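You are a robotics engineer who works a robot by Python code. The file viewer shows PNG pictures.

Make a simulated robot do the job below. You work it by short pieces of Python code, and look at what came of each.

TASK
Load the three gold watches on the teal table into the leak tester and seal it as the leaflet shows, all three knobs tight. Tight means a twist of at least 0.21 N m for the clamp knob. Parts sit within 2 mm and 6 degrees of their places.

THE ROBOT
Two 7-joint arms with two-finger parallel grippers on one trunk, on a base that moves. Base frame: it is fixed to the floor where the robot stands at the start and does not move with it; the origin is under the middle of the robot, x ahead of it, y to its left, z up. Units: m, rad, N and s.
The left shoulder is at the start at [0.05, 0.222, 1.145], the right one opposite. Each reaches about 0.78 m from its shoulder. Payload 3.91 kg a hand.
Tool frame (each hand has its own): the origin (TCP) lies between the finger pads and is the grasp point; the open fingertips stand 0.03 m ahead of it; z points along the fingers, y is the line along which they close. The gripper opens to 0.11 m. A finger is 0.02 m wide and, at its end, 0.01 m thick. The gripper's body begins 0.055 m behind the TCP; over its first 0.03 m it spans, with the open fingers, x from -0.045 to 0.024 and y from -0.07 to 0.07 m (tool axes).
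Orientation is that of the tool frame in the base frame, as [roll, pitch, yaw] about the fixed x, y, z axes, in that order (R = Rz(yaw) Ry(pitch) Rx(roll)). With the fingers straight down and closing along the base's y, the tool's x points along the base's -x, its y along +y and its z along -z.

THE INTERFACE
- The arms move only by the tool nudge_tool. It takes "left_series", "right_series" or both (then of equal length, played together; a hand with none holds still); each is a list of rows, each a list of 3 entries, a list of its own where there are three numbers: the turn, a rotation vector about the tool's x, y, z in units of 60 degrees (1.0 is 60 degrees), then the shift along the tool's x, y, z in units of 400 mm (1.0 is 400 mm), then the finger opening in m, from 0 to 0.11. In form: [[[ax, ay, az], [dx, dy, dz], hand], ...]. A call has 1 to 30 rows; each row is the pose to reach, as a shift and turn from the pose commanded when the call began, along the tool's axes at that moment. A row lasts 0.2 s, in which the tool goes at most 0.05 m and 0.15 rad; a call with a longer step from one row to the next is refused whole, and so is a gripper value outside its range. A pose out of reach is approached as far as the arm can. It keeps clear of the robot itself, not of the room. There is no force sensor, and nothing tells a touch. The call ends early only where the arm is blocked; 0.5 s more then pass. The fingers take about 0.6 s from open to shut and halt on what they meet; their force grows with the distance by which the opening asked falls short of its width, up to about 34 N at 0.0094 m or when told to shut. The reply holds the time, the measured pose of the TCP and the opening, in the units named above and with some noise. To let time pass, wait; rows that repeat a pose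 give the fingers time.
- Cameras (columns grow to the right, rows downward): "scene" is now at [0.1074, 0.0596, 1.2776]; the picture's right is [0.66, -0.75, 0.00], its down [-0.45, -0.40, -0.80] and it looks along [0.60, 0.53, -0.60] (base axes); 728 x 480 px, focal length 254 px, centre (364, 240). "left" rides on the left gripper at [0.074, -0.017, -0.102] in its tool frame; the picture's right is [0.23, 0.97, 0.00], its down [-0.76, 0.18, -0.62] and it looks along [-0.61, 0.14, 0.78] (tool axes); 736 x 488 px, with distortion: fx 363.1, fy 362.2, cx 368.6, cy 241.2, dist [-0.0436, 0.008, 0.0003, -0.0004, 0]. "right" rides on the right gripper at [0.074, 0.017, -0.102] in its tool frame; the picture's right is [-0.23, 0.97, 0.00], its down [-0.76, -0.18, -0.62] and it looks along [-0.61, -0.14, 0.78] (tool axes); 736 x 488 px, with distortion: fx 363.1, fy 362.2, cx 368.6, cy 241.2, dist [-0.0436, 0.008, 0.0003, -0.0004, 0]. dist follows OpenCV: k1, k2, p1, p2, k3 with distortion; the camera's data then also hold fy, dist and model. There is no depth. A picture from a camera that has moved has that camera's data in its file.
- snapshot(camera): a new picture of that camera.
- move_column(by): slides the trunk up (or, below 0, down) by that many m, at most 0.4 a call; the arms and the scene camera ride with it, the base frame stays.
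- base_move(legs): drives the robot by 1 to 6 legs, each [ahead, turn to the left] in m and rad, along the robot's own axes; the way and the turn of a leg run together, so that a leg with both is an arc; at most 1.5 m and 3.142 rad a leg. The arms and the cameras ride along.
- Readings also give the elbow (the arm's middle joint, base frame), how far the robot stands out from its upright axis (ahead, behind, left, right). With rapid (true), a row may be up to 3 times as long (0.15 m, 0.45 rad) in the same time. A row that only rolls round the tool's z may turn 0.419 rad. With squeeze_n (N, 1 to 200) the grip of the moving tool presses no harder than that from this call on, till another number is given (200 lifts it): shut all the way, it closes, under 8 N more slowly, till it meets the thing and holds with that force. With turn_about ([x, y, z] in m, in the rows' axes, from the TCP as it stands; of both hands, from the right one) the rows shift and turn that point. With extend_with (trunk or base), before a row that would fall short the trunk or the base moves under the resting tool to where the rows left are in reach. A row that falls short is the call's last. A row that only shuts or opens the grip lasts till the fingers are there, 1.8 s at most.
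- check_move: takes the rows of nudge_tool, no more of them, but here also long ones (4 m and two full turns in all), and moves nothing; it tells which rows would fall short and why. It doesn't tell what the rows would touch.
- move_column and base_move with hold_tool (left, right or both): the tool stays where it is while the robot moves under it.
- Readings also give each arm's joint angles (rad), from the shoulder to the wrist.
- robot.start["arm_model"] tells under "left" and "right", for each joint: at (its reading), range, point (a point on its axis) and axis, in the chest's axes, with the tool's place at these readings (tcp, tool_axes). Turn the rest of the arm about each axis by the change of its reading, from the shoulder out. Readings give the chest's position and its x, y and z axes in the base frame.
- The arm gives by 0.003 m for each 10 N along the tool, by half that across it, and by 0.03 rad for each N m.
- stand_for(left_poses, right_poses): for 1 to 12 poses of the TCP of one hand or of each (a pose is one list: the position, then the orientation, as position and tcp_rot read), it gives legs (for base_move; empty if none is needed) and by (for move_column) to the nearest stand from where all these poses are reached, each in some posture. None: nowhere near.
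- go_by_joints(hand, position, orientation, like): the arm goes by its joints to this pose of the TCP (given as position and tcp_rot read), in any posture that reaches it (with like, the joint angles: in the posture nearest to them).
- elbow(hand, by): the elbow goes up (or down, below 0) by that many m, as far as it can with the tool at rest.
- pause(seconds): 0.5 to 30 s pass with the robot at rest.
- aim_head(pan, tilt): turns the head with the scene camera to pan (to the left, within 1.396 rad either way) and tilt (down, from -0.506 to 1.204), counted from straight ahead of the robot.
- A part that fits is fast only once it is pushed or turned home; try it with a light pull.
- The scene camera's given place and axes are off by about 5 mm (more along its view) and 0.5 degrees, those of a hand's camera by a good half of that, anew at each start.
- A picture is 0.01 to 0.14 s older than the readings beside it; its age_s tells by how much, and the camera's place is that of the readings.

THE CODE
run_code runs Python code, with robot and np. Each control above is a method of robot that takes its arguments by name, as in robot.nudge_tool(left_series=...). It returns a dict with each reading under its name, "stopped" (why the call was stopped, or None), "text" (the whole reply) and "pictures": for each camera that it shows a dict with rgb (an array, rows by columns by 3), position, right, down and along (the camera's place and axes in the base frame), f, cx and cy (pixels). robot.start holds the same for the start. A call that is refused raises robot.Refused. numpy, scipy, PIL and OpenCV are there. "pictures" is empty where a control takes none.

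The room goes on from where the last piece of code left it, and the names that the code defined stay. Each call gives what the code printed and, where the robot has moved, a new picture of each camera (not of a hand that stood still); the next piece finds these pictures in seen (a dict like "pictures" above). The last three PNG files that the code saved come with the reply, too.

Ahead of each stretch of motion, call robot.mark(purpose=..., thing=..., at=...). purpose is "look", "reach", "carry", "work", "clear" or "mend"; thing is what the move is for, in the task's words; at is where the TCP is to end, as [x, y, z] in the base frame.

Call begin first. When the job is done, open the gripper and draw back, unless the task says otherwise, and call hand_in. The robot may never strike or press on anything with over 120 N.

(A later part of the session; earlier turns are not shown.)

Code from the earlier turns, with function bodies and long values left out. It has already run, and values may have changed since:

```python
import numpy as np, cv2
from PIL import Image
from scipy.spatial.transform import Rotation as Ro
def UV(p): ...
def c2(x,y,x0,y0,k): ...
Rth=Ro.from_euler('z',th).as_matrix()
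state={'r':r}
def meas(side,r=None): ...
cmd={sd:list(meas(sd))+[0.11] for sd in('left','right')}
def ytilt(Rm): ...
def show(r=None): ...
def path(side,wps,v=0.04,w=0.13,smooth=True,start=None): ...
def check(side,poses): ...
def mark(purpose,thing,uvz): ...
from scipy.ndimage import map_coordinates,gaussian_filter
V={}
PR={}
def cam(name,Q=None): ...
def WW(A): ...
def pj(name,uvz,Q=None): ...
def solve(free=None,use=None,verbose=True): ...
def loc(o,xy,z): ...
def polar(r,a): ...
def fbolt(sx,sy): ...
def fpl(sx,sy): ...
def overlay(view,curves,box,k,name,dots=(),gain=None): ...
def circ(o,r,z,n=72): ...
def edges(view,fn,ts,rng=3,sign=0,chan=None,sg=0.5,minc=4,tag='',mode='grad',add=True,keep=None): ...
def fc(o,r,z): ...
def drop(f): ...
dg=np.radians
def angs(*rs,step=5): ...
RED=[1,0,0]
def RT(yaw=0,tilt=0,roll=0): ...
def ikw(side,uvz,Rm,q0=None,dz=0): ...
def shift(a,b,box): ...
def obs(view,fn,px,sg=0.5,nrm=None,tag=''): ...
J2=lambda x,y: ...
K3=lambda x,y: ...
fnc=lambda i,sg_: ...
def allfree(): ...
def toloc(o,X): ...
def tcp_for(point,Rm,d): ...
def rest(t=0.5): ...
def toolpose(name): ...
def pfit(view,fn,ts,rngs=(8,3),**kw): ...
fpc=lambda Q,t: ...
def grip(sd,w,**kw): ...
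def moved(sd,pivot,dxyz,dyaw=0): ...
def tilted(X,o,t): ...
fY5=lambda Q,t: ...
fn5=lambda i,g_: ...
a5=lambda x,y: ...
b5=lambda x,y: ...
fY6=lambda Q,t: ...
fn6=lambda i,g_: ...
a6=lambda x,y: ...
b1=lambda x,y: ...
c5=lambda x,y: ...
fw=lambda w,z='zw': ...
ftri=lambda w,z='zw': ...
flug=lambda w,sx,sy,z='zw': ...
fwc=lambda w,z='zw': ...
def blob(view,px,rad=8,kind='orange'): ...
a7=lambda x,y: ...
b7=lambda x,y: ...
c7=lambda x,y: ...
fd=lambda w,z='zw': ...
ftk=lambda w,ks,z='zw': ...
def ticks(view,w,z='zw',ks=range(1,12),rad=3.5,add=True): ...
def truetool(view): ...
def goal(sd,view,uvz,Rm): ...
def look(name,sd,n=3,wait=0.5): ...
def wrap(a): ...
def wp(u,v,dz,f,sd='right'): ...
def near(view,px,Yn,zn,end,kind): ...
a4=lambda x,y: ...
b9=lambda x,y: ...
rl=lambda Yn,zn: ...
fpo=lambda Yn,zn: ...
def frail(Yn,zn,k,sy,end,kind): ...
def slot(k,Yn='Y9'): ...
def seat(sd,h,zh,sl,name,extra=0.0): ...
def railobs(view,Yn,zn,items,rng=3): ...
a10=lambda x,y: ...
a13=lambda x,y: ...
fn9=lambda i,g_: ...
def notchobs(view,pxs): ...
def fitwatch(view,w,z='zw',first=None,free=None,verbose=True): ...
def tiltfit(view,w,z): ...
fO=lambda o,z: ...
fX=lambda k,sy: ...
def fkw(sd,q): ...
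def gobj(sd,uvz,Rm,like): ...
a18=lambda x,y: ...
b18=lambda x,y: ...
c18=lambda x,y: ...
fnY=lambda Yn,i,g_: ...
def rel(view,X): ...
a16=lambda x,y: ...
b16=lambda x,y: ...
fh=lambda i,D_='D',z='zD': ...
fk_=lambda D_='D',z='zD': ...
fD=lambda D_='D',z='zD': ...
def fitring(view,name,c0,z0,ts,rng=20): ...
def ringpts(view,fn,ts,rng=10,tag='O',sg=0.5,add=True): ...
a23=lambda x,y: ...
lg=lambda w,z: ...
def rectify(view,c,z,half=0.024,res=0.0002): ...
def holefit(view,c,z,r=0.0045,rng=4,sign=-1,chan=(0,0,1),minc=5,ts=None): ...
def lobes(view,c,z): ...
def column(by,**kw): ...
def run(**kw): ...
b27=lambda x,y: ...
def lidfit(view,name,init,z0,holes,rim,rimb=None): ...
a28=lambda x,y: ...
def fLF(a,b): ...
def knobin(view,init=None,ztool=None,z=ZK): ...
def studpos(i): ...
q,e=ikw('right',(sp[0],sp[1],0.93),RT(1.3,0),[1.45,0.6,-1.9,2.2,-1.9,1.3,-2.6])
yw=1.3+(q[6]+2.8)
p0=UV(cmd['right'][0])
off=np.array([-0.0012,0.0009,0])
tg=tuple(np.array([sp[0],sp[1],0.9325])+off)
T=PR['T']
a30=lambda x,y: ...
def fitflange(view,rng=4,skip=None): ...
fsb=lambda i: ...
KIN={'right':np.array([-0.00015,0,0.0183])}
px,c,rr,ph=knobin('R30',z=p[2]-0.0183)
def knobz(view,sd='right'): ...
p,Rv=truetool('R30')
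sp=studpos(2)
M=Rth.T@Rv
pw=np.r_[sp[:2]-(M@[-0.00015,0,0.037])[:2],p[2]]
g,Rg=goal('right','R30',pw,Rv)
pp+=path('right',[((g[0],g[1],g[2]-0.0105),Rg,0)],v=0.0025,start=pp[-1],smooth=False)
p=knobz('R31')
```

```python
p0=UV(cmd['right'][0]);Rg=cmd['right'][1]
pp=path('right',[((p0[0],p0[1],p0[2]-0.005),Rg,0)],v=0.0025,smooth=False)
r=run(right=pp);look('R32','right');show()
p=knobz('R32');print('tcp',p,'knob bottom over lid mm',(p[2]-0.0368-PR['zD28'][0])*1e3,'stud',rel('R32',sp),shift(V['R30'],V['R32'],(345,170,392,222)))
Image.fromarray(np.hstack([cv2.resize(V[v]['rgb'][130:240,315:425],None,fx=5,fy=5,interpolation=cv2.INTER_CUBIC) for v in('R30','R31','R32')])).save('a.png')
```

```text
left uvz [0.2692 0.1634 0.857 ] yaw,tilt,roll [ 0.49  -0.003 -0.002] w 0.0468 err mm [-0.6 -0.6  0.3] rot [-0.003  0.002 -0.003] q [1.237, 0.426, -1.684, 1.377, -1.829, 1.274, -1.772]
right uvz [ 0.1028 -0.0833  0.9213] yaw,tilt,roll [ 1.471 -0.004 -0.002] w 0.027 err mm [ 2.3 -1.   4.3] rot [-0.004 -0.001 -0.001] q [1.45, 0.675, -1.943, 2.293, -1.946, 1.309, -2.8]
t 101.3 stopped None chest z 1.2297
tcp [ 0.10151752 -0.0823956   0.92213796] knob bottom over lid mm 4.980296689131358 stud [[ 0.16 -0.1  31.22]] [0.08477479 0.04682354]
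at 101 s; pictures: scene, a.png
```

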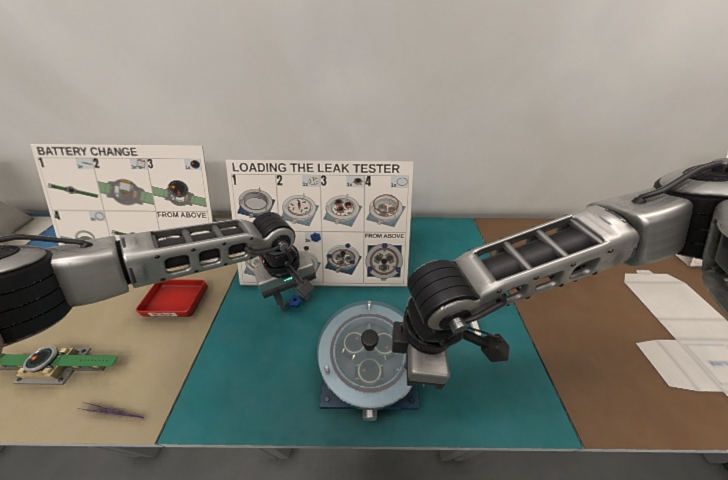

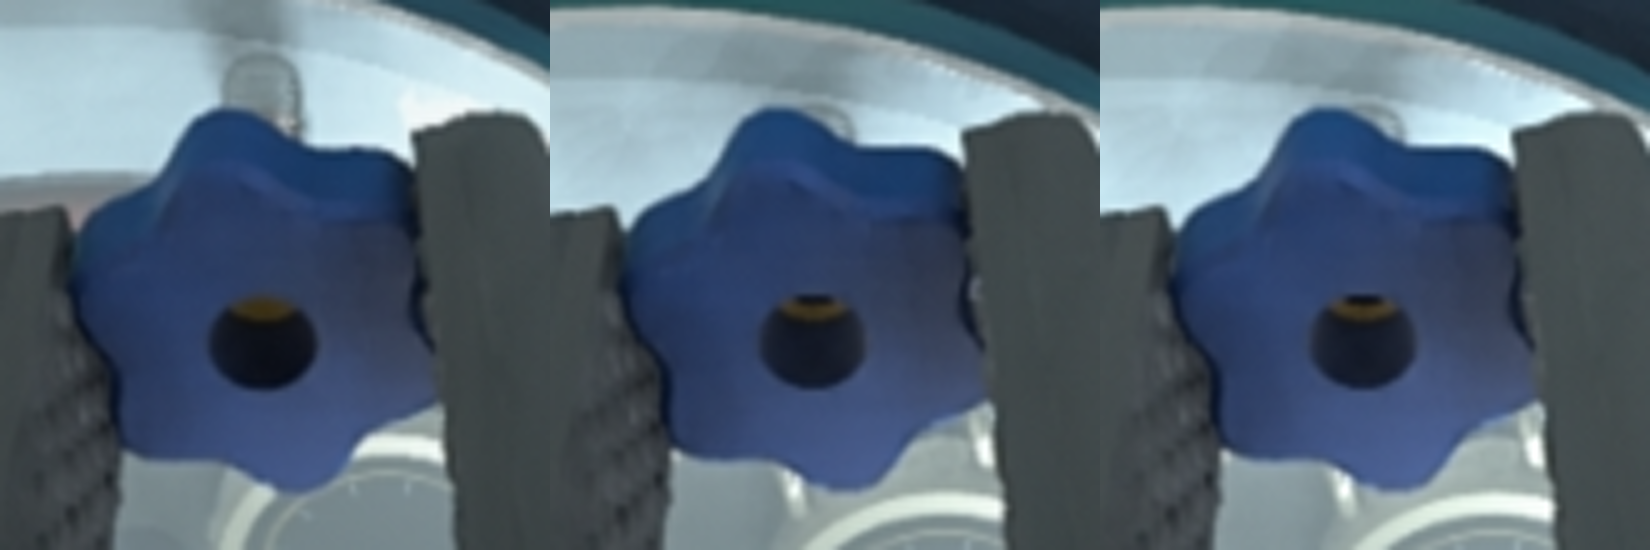

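```python
def roll(sd,ang,dz=0,w=0.0,step=0.3,start=None,ease=True):
    """ang>0: clockwise seen from above; dz: change of height over the turn"""
    p0,R0_,g0=start or cmd[sd];n=max(1,int(np.ceil(abs(ang)/step+(0.8 if ease else 0))));wt=np.ones(n)
    if ease and n>2: wt[0]=.6;wt[-1]=.6
    fs=np.cumsum(wt)/wt.sum()
    return [(p0+[0,0,dz*f],R0_@Ro.from_rotvec([0,0,ang*f]).as_matrix(),w) for f in fs]
def report(view,sd='right',ref=None):
    p=knobz(view);r=V[view]['r'];Rv=truetool(view)[1];zt=p[2]-KIN[sd][2]
    px,c,rr,ph=knobin(view,z=zt);yaw=ytilt(Rv)[0];lag=(ph[0]-yaw+np.pi/6)%(np.pi/3)-np.pi/6
    err=Ro.from_matrix(cmd[sd][1].T@meas(sd)[1]).as_rotvec()[2]
    print(view,'tcp z',p[2].round(4),'read z',r[sd+'_position'][2],'cmd z',UV(cmd[sd][0])[2].round(4),'gap mm',((zt-0.0185-PR['zD28'][0])*1e3).round(2),'knob in tool',rel(view,[*c,zt])[0],'stud',rel(view,sp)[0],'knob lag',round(lag,3),'roll err',round(err,4),'w',r[sd+'_gripper_width'],'q7',r[sd+'_joint angles'][6],'yaw',round(yaw,3))
report('R32')
p0=cmd['right'][0];st=(p0+[0,0,0.0028],cmd['right'][1],0.0)
pp=[st]+roll('right',2*np.pi/3,-0.0004,start=st,step=0.25)
mark('work','the first knob',UV(pp[-1][0]))
r=run(right=pp,squeeze_n=13);look('R33','right');show();report('R33')
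```

```text
R32 tcp z 0.9221 read z 0.9213 cmd z 0.917 gap mm 4.93 knob in tool [-1.00e-02  1.20e-01  1.83e+01] stud [ 0.2  -0.09 31.17] knob lag 0.002 roll err 0.0006 w 0.027 q7 -2.8 yaw 1.472
left uvz [0.2696 0.1637 0.8571] yaw,tilt,roll [ 0.49  -0.003 -0.002] w 0.0468 err mm [-0.2 -0.3  0.4] rot [-0.003  0.002 -0.003] q [1.237, 0.428, -1.684, 1.379, -1.829, 1.274, -1.772]
right uvz [ 0.1026 -0.0828  0.9209] yaw,tilt,roll [-0.624 -0.002  0.002] w 0.0271 err mm [ 2.1 -0.6  1.5] rot [ 0.002  0.001 -0.001] q [1.183, 0.728, -1.669, 2.297, -2.025, 1.499, -0.794]
t 104.4 stopped None chest z 1.2296
R33 tcp z 0.9205 read z 0.9209 cmd z 0.9194 gap mm 3.38 knob in tool [-0.05  0.13 18.3 ] stud [ 0.2  -0.64 29.62] knob lag -0.392 roll err 0.0014 w 0.0271 q7 -0.794 yaw -0.621
at 104 s; pictures: scene, right
```

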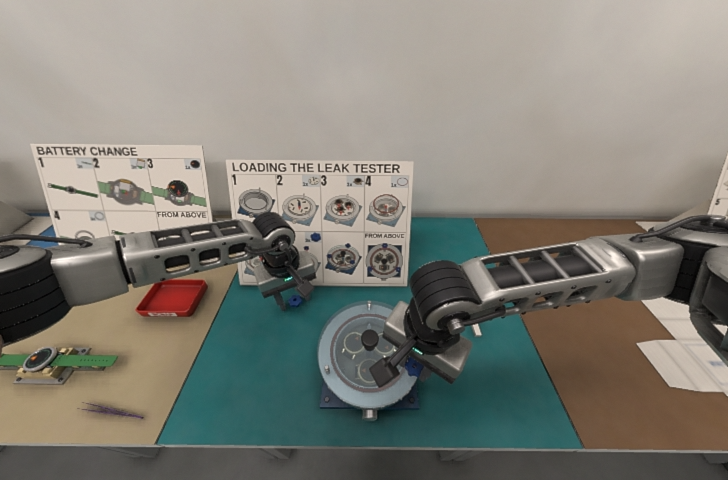

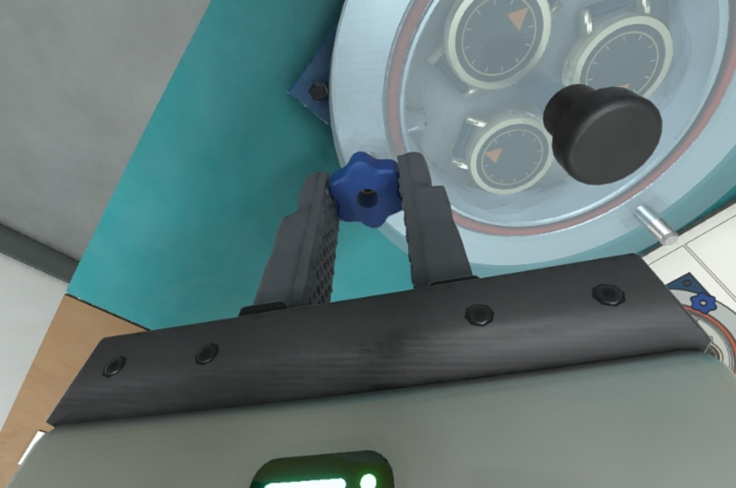

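```python
def inhand(view,ref,sd='right'):
    """turn of the knob in the fingers between two views (rad, + = knob lags a clockwise hand)"""
    def rect(v):
        p,Rv=truetool(v);M=Rth.T@Rv;a=dg(np.arange(0,360,1.));rr=np.arange(.0122,.0156,.0002)
        X=np.stack([KIN[sd][0]+np.outer(np.cos(a),rr),np.outer(np.sin(a),rr),np.full((len(a),len(rr)),KIN[sd][2]+.0005)],-1).reshape(-1,3)
        q=pj(v,p+X@M.T);im=V[v]['rgb'].astype(float);g=(im[...,2]-im[...,1])/(im.sum(2)+30)*(im[...,2]>0)
        return map_coordinates(g,q.T[::-1],order=1).reshape(len(a),len(rr)).mean(1),a
    out=[]
    for v in(view,ref):
        pr,a=rect(v);m=np.abs(wrap(a-np.pi))<dg(60);out.append(np.angle(np.sum((pr[m]-pr[m].mean())*np.exp(6j*a[m])))/6)
    return -((out[0]-out[1]+np.pi/6)%(np.pi/3)-np.pi/6)
def report(view,sd='right',ref='R30'):
    p=knobz(view);r=V[view]['r'];Rv=truetool(view)[1];zt=p[2]-KIN[sd][2]
    px,c,rr,ph=knobin(view,z=zt);yaw=ytilt(Rv)[0]
    err=Ro.from_matrix(cmd[sd][1].T@meas(sd)[1]).as_rotvec()[2];err2=Ro.from_matrix(cmd[sd][1].T@Rv).as_rotvec()[2]
    print(view,'tcp z',p[2].round(4),'read z',r[sd+'_position'][2],'cmd z',UV(cmd[sd][0])[2].round(4),'gap mm',((zt-0.0185-PR['zD28'][0])*1e3).round(2),'knob in tool',rel(view,[*c,zt])[0],'stud',rel(view,sp)[0],'lag',round(inhand(view,ref,sd),3),'roll err',round(err,4),round(err2,4),'w',r[sd+'_gripper_width'],'q7',r[sd+'_joint angles'][6],'yaw',round(yaw,3))
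def strip(vs,name='a.png',box=(315,135,425,245)):
    Image.fromarray(np.hstack([cv2.resize((255*(V[v]['rgb'][box[1]:box[3],box[0]:box[2]]/255.)**.7).astype(np.uint8),None,fx=4,fy=4,interpolation=cv2.INTER_CUBIC) for v in vs])).save(name)
pp=roll('right',2*np.pi/3,-0.001,step=0.25)
mark('work','the first knob',UV(pp[-1][0]))
r=run(right=pp);look('R34','right');show();report('R34');print(inhand('R33','R30'))
strip(['R32','R33','R34'])
```

```text
left uvz [0.2695 0.1637 0.8571] yaw,tilt,roll [ 0.49  -0.003 -0.002] w 0.0468 err mm [-0.3 -0.3  0.4] rot [-0.003  0.002 -0.003] q [1.234, 0.424, -1.686, 1.372, -1.831, 1.269, -1.773]
right uvz [ 0.1023 -0.0828  0.9218] yaw,tilt,roll [-2.712 -0.005  0.004] w 0.0271 err mm [ 1.8 -0.5  3.4] rot [-0.001 -0.006  0.005] q [0.887, 0.716, -1.375, 2.292, -2.135, 1.693, 1.187]
t 107.2 stopped None chest z 1.2327
R34 tcp z 0.9211 read z 0.9218 cmd z 0.9184 gap mm 3.97 knob in tool [-0.02  0.1  18.3 ] stud [-0.42 -0.1  30.2 ] lag -0.021 roll err -0.005 -0.0048 w 0.0271 q7 1.187 yaw -2.712
-0.02176777424554044
at 107 s; pictures: scene, right, a.png
```

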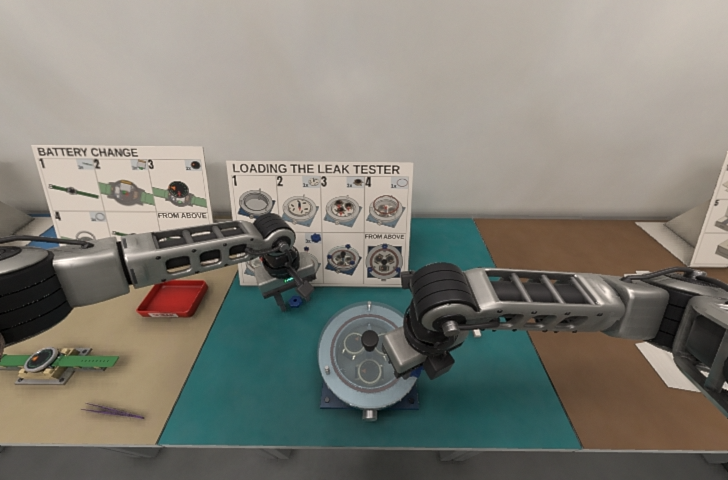

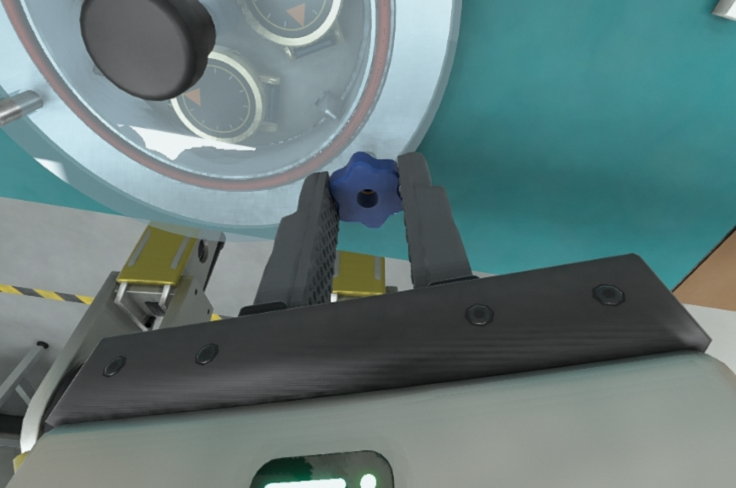

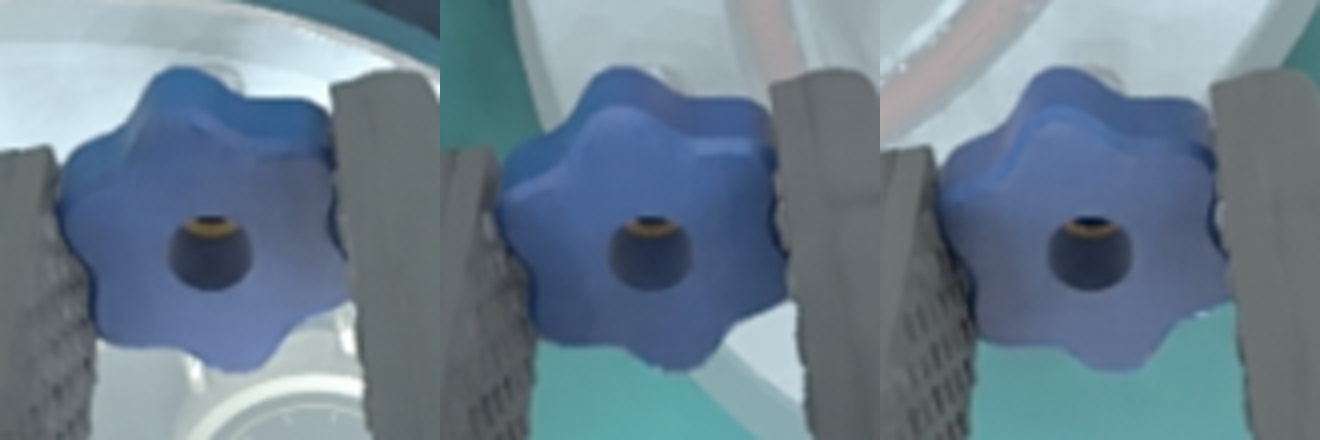

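```python
def regrip(sd,back,dz=0):
    p0,R0_,_=cmd[sd];st=(p0+[0,0,dz],R0_,0.04)
    pp=[st]+roll(sd,-back,0,w=0.04,step=0.4,start=st)
    pp[-1]=(pp[-1][0],pp[-1][1],0.036)
    return pp+[(pp[-1][0],pp[-1][1],0.0)]
pp=roll('right',1.5,+0.0015,step=0.33)
mark('work','the first knob',UV(pp[-1][0]))
r=run(right=pp);look('R35','right',wait=0);report('R35')
r=run(right=regrip('right',5*np.pi/3,0.0003));look('R36','right',wait=0);report('R36')
strip(['R32','R35','R36'])
```

```text
R35 tcp z 0.9207 read z 0.9215 cmd z 0.9199 gap mm 3.51 knob in tool [-0.03  0.09 18.3 ] stud [ 0.41  0.36 29.75] lag -0.016 roll err 0.002 0.0007 w 0.0271 q7 2.609 yaw 2.066
right hand would fall short: row 10, 11, 12, 13, 14, 15, 16 (row 10: joint 6, 7 at its end (1 is at the shoulder); short by 0.002 m and 2.251 rad; another posture of the arm reaches the last pose; with extend_with the robot looks for a place from which the rows are in reach)
Traceback (most recent call last):
  File "code84", line 10, in <module>
    r=run(right=regrip('right',5*np.pi/3,0.0003));look('R36','right',wait=0);report('R36')
  File "code72", line 5, in run
    if not ck.startswith('every'): print(ck);raise RuntimeError('not run')
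                                             ^^^^^^^^^^^^^^^^^^^^^^^^^^^^^
RuntimeError: not run
at 109 s; pictures: scene, right
```

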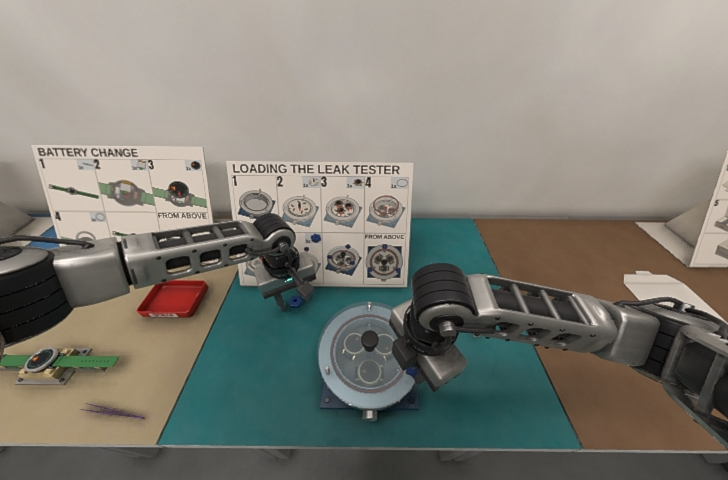

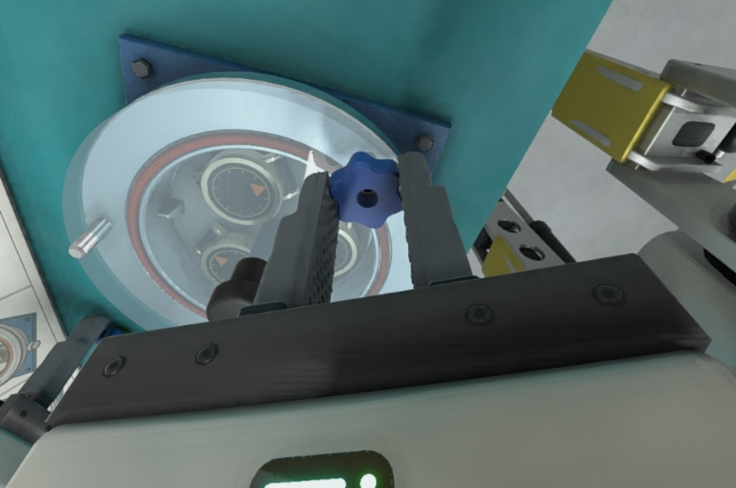

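```python
def rows_of(side,poses):
    p0,R0,g0=cmd[side];out=[];prev=np.zeros(3)
    for p,Rm,g in poses:
        rv=Ro.from_matrix(R0.T@Rm).as_rotvec();n=np.linalg.norm(rv)
        if n>1e-6:
            rv=min((rv*(1+2*np.pi*k/n) for k in(-1,0,1)),key=lambda c:np.linalg.norm(c-prev))
        prev=rv
        out.append([[float(x) for x in rv/np.radians(60)],[float(x) for x in R0.T@(p-p0)/0.4],float(np.clip(g,0,0.11))])
    return out
show();print(UV(state['r']['right_elbow']))
pp=regrip('right',5*np.pi/3,0.0003);print([round(x[0][2],2) for x in rows_of('right',pp)]);print(check('right',pp))
```

```text
left uvz [0.2697 0.1637 0.8571] yaw,tilt,roll [ 0.49  -0.003 -0.002] w 0.0468 err mm [-0.1 -0.3  0.4] rot [-0.003  0.002 -0.003] q [1.232, 0.424, -1.686, 1.37, -1.831, 1.267, -1.773]
right uvz [ 0.1021 -0.0833  0.9215] yaw,tilt,roll [ 2.064e+00 -4.000e-03  1.000e-03] w 0.0271 err mm [ 1.7 -1.   1.6] rot [-0.004 -0.001 -0.002] q [0.712, 0.675, -1.196, 2.29, -2.21, 1.812, 2.609]
t 108.7 stopped None chest z 1.232
[ 0.07390997 -0.36426425  1.0499    ]
[0.0, -0.23, -0.61, -0.98, -1.36, -1.74, -2.12, -2.5, -2.88, -3.26, -3.64, -4.02, -4.39, -4.77, -5.0, -5.0]
every row is in reach
at 109 s; pictures: scene
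```

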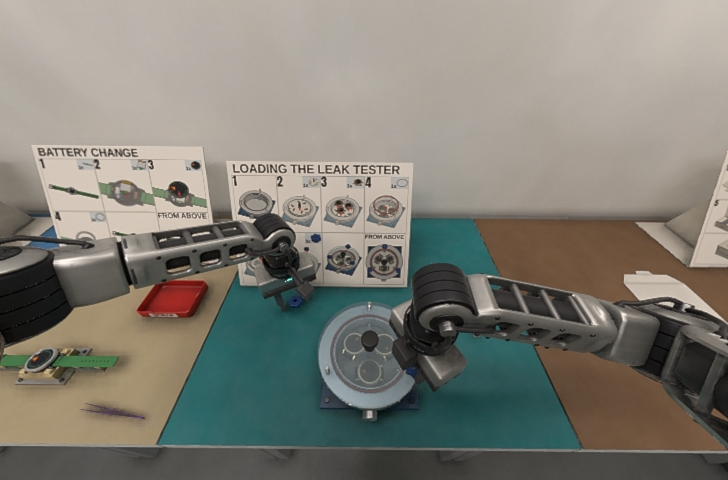

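```python
r=run(right=pp);look('R36','right',wait=0);report('R36');print(r['right_joint angles'])
if abs(r['right_gripper_width']-0.0272)<0.001:
    pp=roll('right',5*np.pi/3,-0.001,step=0.33)
    r=run(right=pp);look('R37','right',wait=0);report('R37');print(r['right_joint angles'])
    strip(['R32','R35','R36','R37'])
```

```text
R36 tcp z 0.9207 read z 0.9208 cmd z 0.9202 gap mm 3.57 knob in tool [-1.00e-02  1.40e-01  1.83e+01] stud [ 0.27 -0.58 29.81] lag -0.017 roll err 0.0018 0.0002 w 0.0273 q7 -2.354 yaw 1.019
[1.41, 0.686, -1.923, 2.29, -1.977, 1.319, -2.354]
R37 tcp z 0.9195 read z 0.9196 cmd z 0.9192 gap mm 2.37 knob in tool [ 0.04  0.13 18.3 ] stud [ 0.5   0.   28.61] lag -0.019 roll err 0.004 0.004 w 0.0272 q7 2.616 yaw 2.062
[0.721, 0.679, -1.208, 2.29, -2.208, 1.803, 2.616]
at 117 s; pictures: scene, a.png
```

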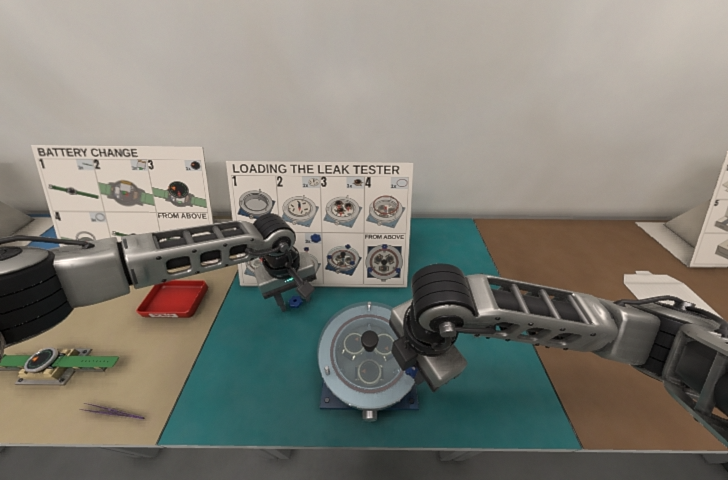

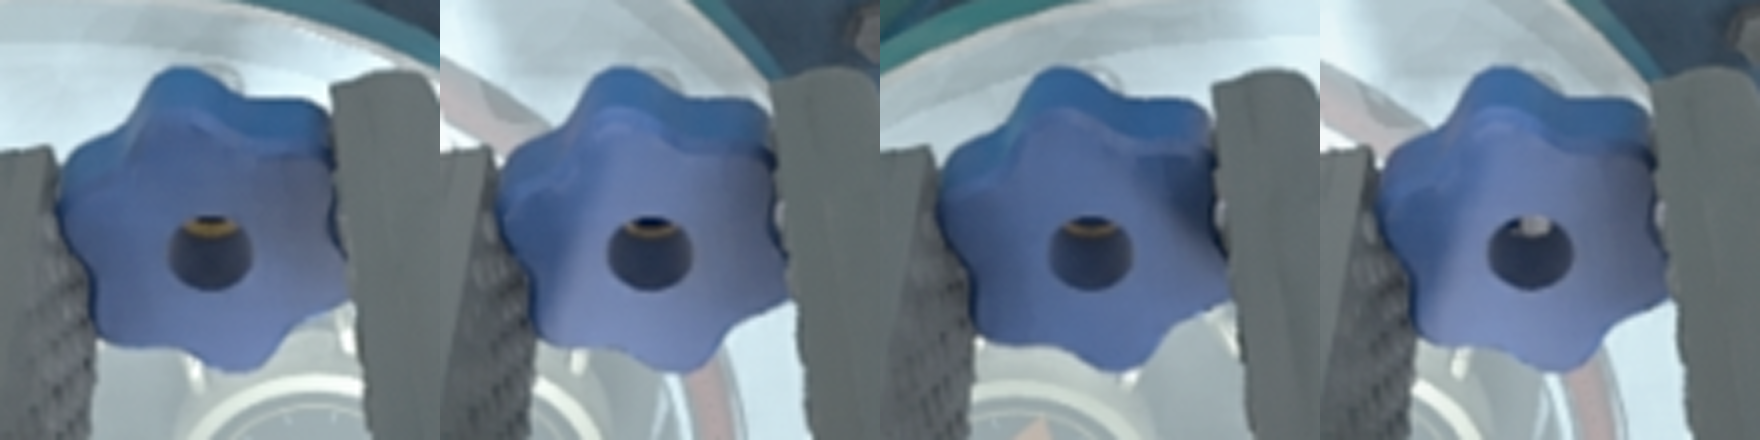

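```python
r=run(right=regrip('right',5*np.pi/3))
pp=roll('right',np.pi,-0.00075,step=0.33)
r=run(right=pp);look('R38','right',wait=0);report('R38')
lag=inhand('R38','R37')
if abs(lag)<0.02 and r['right_gripper_width']<0.0277:
    r=run(right=roll('right',2*np.pi/3,-0.0005,step=0.3));look('R39','right',wait=0);report('R39');strip(['R37','R38','R39'])
else: strip(['R37','R38'])
```

```text
R38 tcp z 0.9187 read z 0.9182 cmd z 0.9184 gap mm 1.55 knob in tool [-0.38  0.12 18.3 ] stud [-0.51  0.   27.78] lag -0.04 roll err 0.0024 0.0009 w 0.0272 q7 0.654 yaw -2.123
at 124 s; pictures: scene, right, a.png
```

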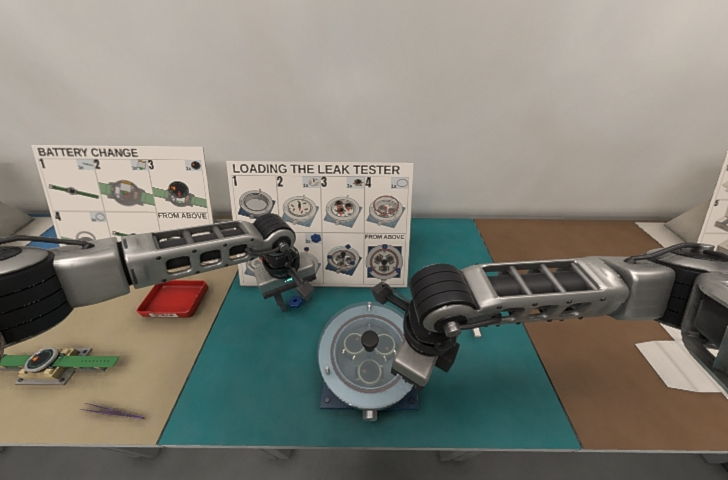

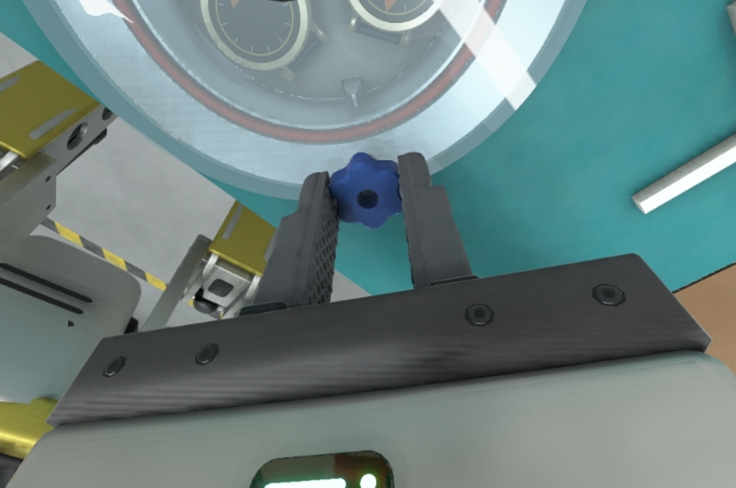

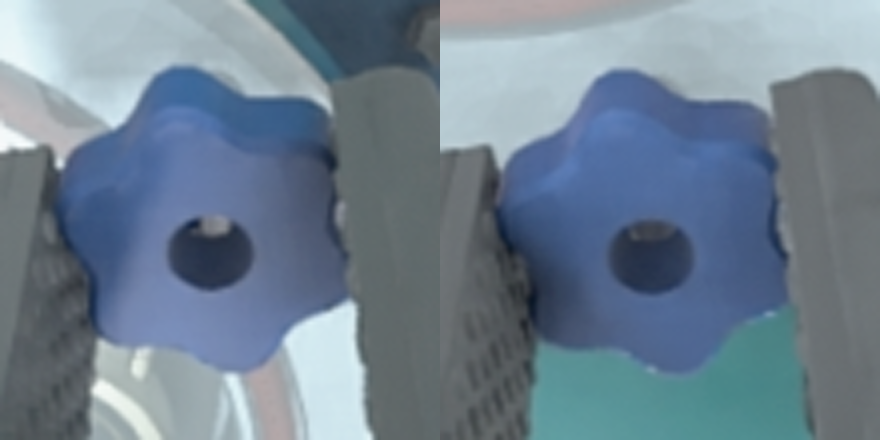

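```python
r=run(right=roll('right',2*np.pi/3,-0.0005,step=0.3));look('R39','right',wait=0);report('R39')
def free(sd): 
    return state['r'][sd+'_gripper_width']<0.0277 and Ro.from_matrix(cmd[sd][1].T@meas(sd)[1]).as_rotvec()[2]>-0.007
vs=['R38','R39']
if free('right'):
    r=run(right=regrip('right',5*np.pi/3))
    r=run(right=roll('right',2*np.pi/3,-0.0005,step=0.3));look('R40','right',wait=0);report('R40');vs.append('R40')
strip(vs)
```

```text
R39 tcp z 0.9167 read z 0.9179 cmd z 0.918 gap mm -0.5 knob in tool [-0.44  0.05 18.3 ] stud [ 0.07  1.56 25.73] lag -0.021 roll err 0.003 0.0031 w 0.0272 q7 2.611 yaw 2.063
R40 tcp z 0.9182 read z 0.9165 cmd z 0.9175 gap mm 1.0 knob in tool [-0.59  0.09 18.3 ] stud [-1.75 -0.05 27.23] lag -0.033 roll err 0.0006 0.0025 w 0.0272 q7 -0.344 yaw -1.078
at 132 s; pictures: scene, right, a.png
```

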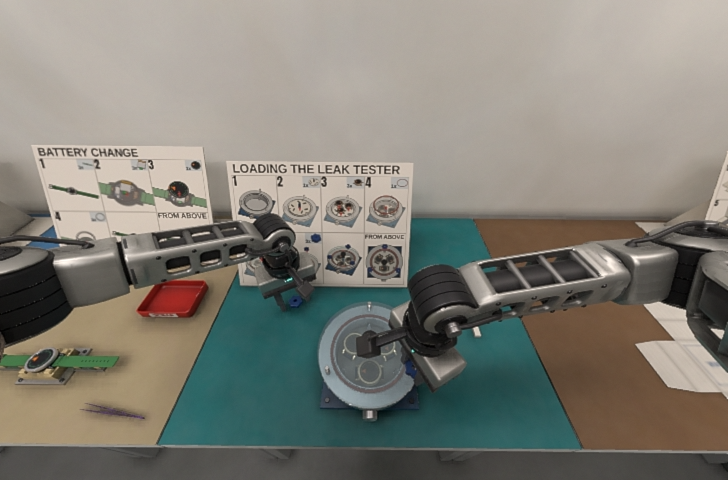

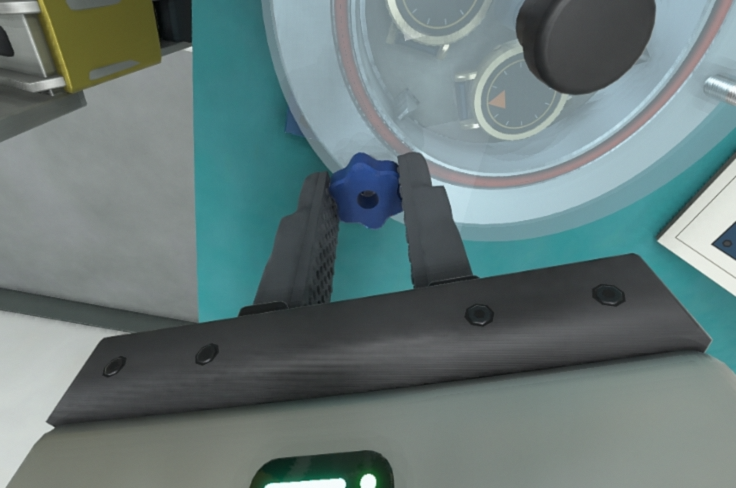

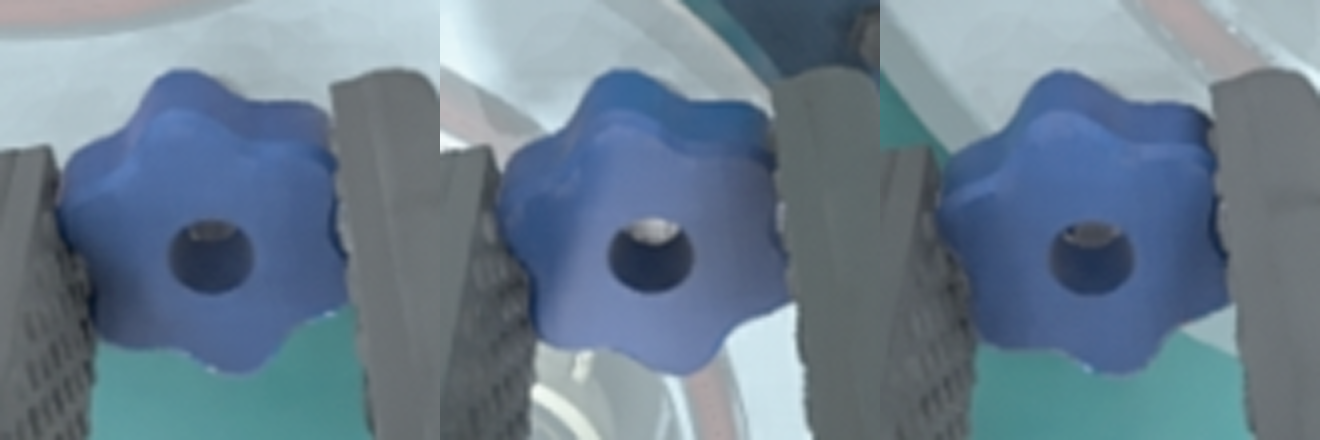

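```python
r=run(right=roll('right',2*np.pi/3,-0.0005,step=0.22));look('R41','right');report('R41');show()
strip(['R39','R40','R41'])
```

```text
R41 tcp z 0.9163 read z 0.9165 cmd z 0.917 gap mm -0.9 knob in tool [-0.48  0.04 18.3 ] stud [ 0.04  1.76 25.34] lag -0.047 roll err 0.0022 0.0029 w 0.0272 q7 1.639 yaw 3.111
left uvz [0.2698 0.1642 0.8574] yaw,tilt,roll [ 0.49  -0.003 -0.002] w 0.0468 err mm [0.  0.2 0.7] rot [-0.003  0.002 -0.003] q [1.234, 0.424, -1.686, 1.374, -1.831, 1.269, -1.772]
right uvz [ 0.1027 -0.0831  0.9165] yaw,tilt,roll [ 3.111e+00 -2.000e-03 -2.000e-03] w 0.0272 err mm [ 2.2 -0.9 -0.5] rot [ 0.002 -0.002 -0.002] q [0.881, 0.719, -1.377, 2.286, -2.14, 1.682, 1.639]
t 135.1 stopped None chest z 1.2325
at 135 s; pictures: scene, right, a.png
```

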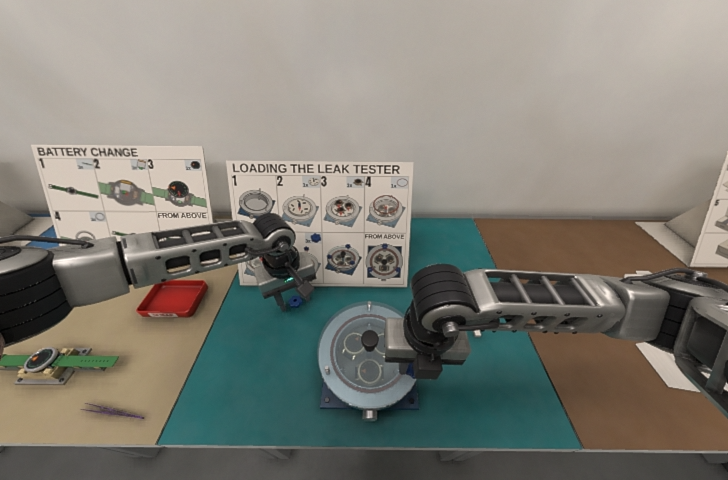

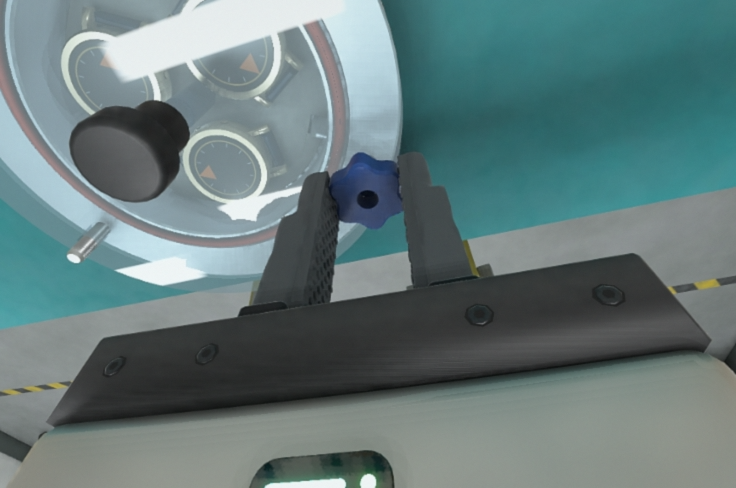

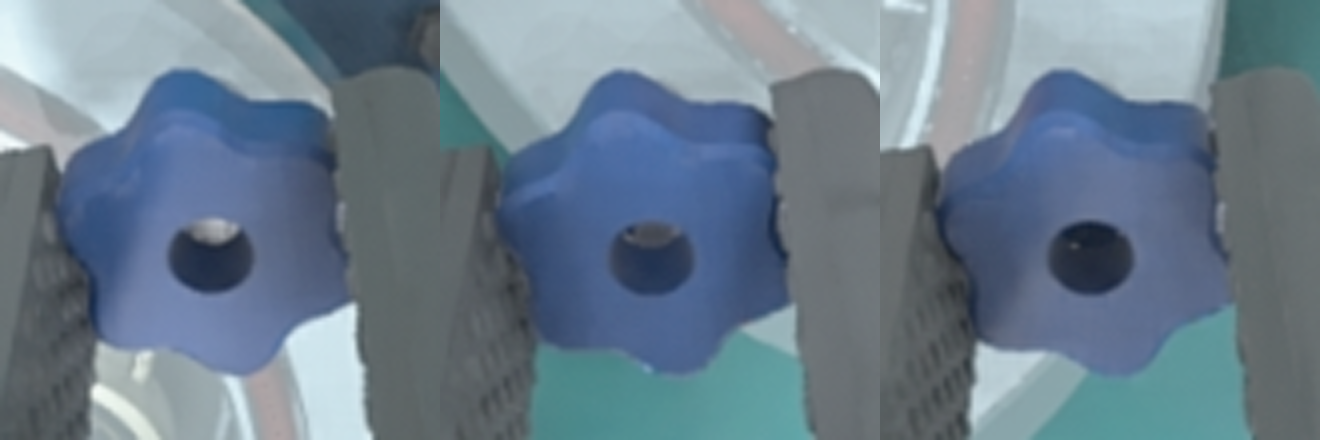

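```python
r=run(right=roll('right',1.2,-0.0003,step=0.2));look('R42','right');report('R42');show()
strip(['R40','R41','R42'])
```

```text
R42 tcp z 0.9171 read z 0.9164 cmd z 0.9167 gap mm -0.07 knob in tool [-0.49  0.05 18.3 ] stud [-0.15  0.7  26.17] lag -0.019 roll err 0.0032 0.002 w 0.0272 q7 2.751 yaw 1.912
left uvz [0.2699 0.164  0.8573] yaw,tilt,roll [ 0.49  -0.003 -0.002] w 0.0468 err mm [0.2 0.  0.6] rot [-0.003  0.002 -0.003] q [1.232, 0.424, -1.686, 1.37, -1.831, 1.267, -1.773]
right uvz [ 0.1017 -0.0837  0.9164] yaw,tilt,roll [ 1.91  -0.003 -0.003] w 0.0272 err mm [ 1.2 -1.5 -0.3] rot [-0.002 -0.003 -0.003] q [0.686, 0.67, -1.182, 2.285, -2.232, 1.819, 2.751]
t 137.3 stopped None chest z 1.2336
at 137 s; pictures: scene, right, a.png
```

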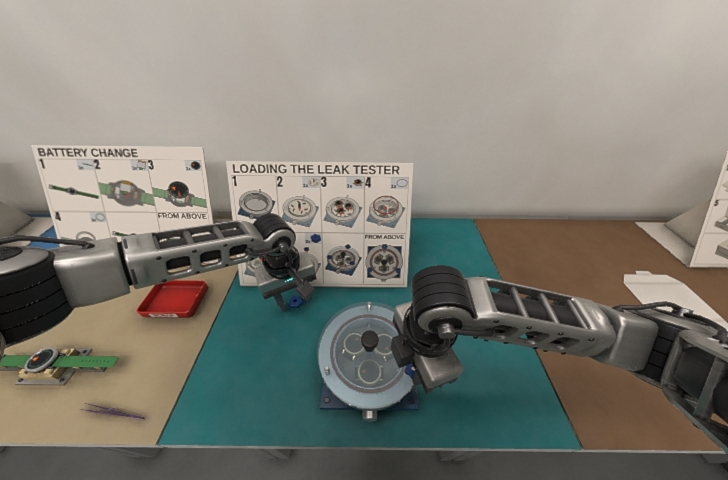

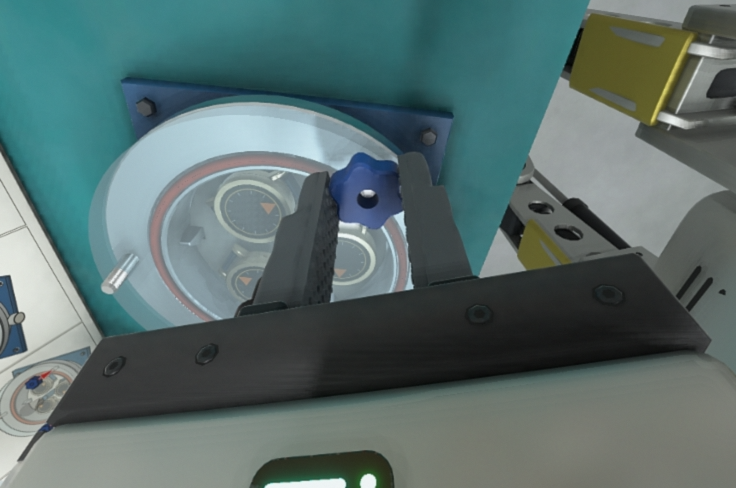

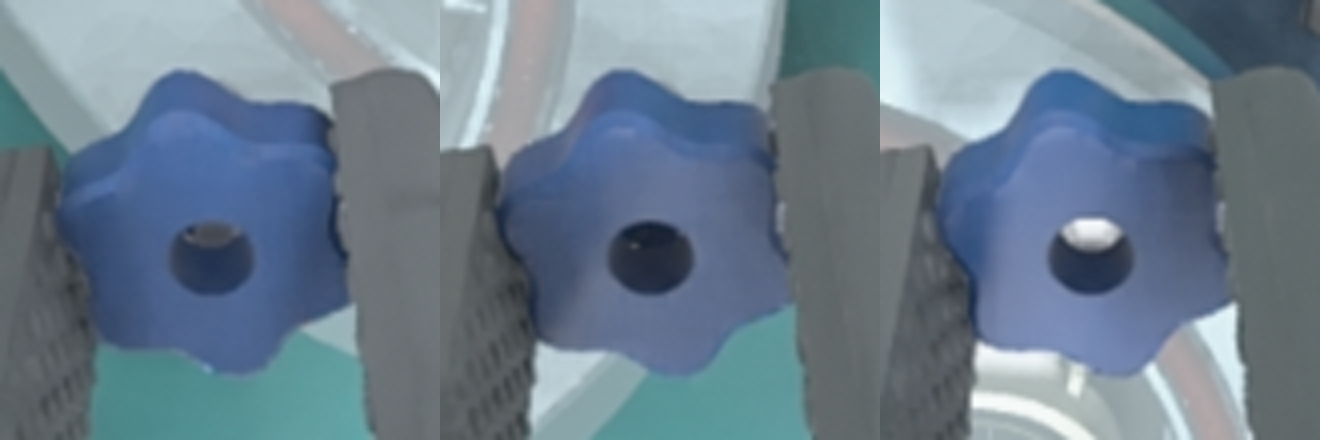

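```python
r=run(right=regrip('right',5*np.pi/3))
r=run(right=roll('right',2*np.pi/3,-0.0004,step=0.22));look('R43','right');report('R43');show()
strip(['R41','R42','R43'])
```

```text
R43 tcp z 0.9172 read z 0.9171 cmd z 0.9163 gap mm 0.02 knob in tool [-0.39  0.08 18.3 ] stud [-1.22  0.05 26.26] lag -0.034 roll err 0.0017 0.0027 w 0.0272 q7 -0.199 yaw -1.231
left uvz [0.2697 0.1642 0.8574] yaw,tilt,roll [ 0.49  -0.003 -0.002] w 0.0468 err mm [-0.1  0.2  0.7] rot [-0.003  0.002 -0.003] q [1.232, 0.422, -1.686, 1.37, -1.831, 1.267, -1.773]
right uvz [ 0.1023 -0.0825  0.9171] yaw,tilt,roll [-1.23   0.002  0.002] w 0.0272 err mm [ 1.8 -0.2  0.8] rot [-0.001 -0.002 -0.002] q [1.133, 0.723, -1.648, 2.281, -2.059, 1.515, -0.199]
t 144.7 stopped None chest z 1.234
at 145 s; pictures: scene, right, a.png
```

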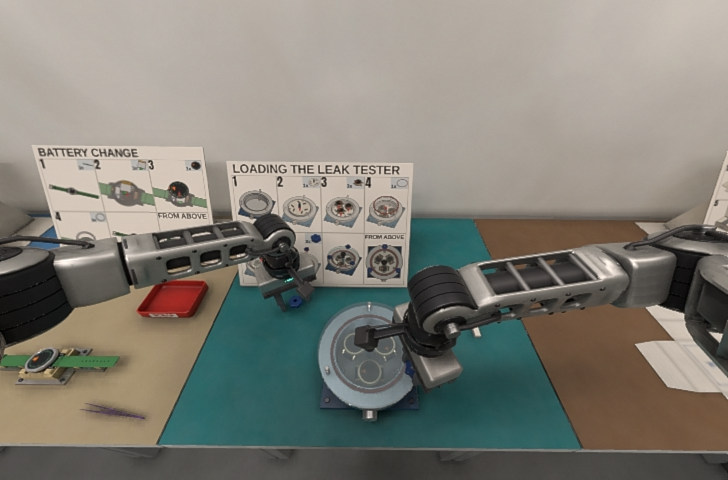

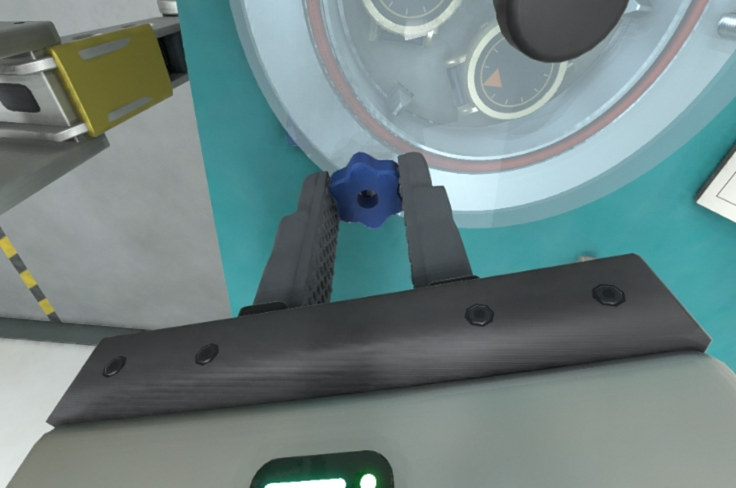

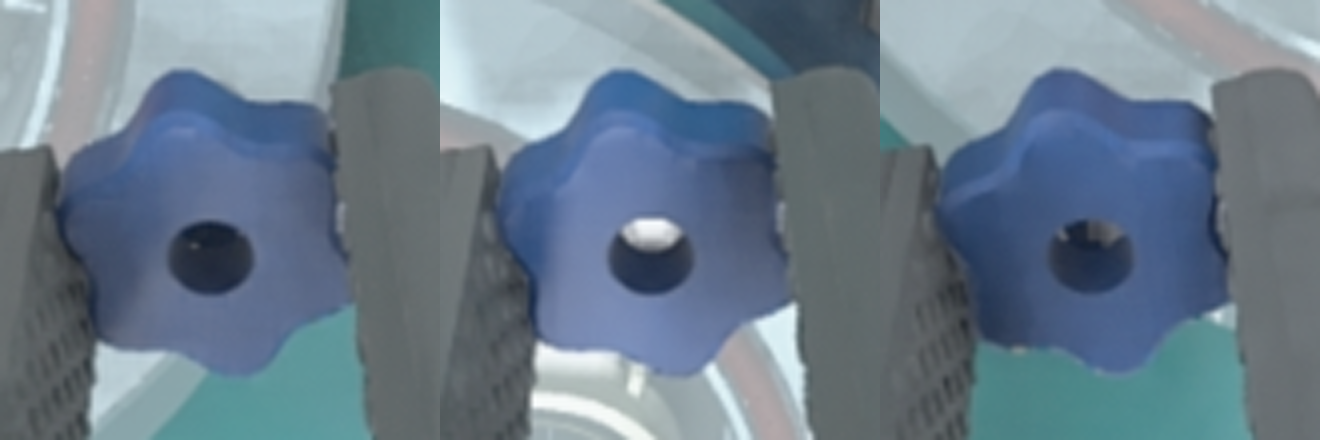

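```python
r=run(right=roll('right',1.5,-0.0003,step=0.2));look('R44','right');report('R44');show()
strip(['R42','R43','R44'])
```

```text
R44 tcp z 0.9172 read z 0.9166 cmd z 0.916 gap mm 0.0 knob in tool [-0.2   0.07 18.3 ] stud [-0.9  -0.14 26.23] lag -0.038 roll err 0.0087 0.006 w 0.0272 q7 1.236 yaw -2.734
left uvz [0.2699 0.1642 0.8574] yaw,tilt,roll [ 0.49  -0.003 -0.002] w 0.0468 err mm [0.2 0.2 0.7] rot [-0.003  0.002 -0.003] q [1.234, 0.424, -1.686, 1.374, -1.831, 1.269, -1.772]
right uvz [ 0.1034 -0.0817  0.9166] yaw,tilt,roll [-2.737 -0.007 -0.003] w 0.0272 err mm [3.  0.6 0.6] rot [ 0.005 -0.005 -0.009] q [0.951, 0.726, -1.454, 2.288, -2.122, 1.635, 1.236]
t 147.3 stopped None chest z 1.2329
at 147 s; pictures: scene, right, a.png
```

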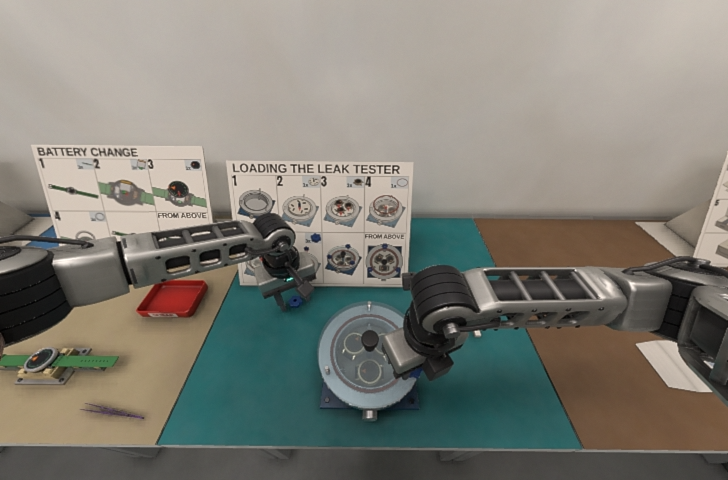

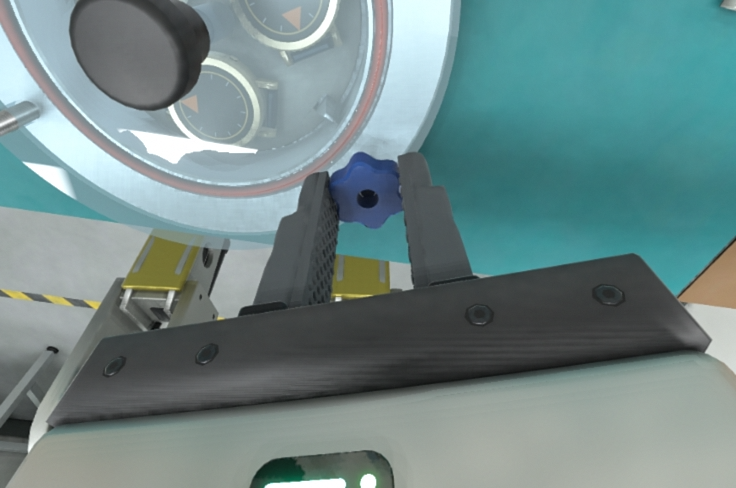

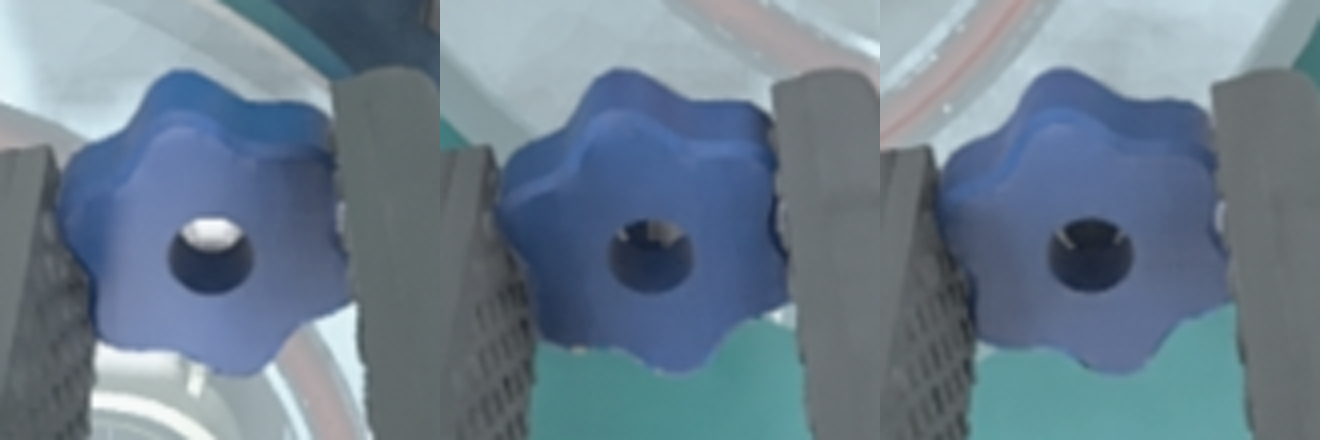

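```python
import inspect
show()
print(cmd)
```

```text
left uvz [0.2699 0.1642 0.8574] yaw,tilt,roll [ 0.49  -0.003 -0.002] w 0.0468 err mm [0.2 0.2 0.7] rot [-0.003  0.002 -0.003] q [1.234, 0.424, -1.686, 1.374, -1.831, 1.269, -1.772]
right uvz [ 0.1034 -0.0817  0.9166] yaw,tilt,roll [-2.737 -0.007 -0.003] w 0.0272 err mm [3.  0.6 0.6] rot [ 0.005 -0.005 -0.009] q [0.951, 0.726, -1.454, 2.288, -2.122, 1.635, 1.236]
t 147.3 stopped None chest z 1.2329
{'left': [array([0.56094875, 0.7078014 , 0.8567    ]), array([[-5.97644602e-01, -8.01761143e-01, -9.81874217e-17],
       [-8.01761143e-01,  5.97644602e-01,  7.31903549e-17],
       [ 0.00000000e+00,  1.22464680e-16, -1.00000000e+00]]), np.float64(0.046)], 'right': [array([0.51184666, 0.41304055, 0.91595   ]), array([[ 6.59419171e-01,  7.51775470e-01, -1.15520912e-16],
       [ 7.51775470e-01, -6.59419171e-01, -4.06511587e-17],
       [-1.06737248e-16, -6.00396346e-17, -1.00000000e+00]]), 0.0]}
at 147 s; pictures: none, as the robot has not moved
```

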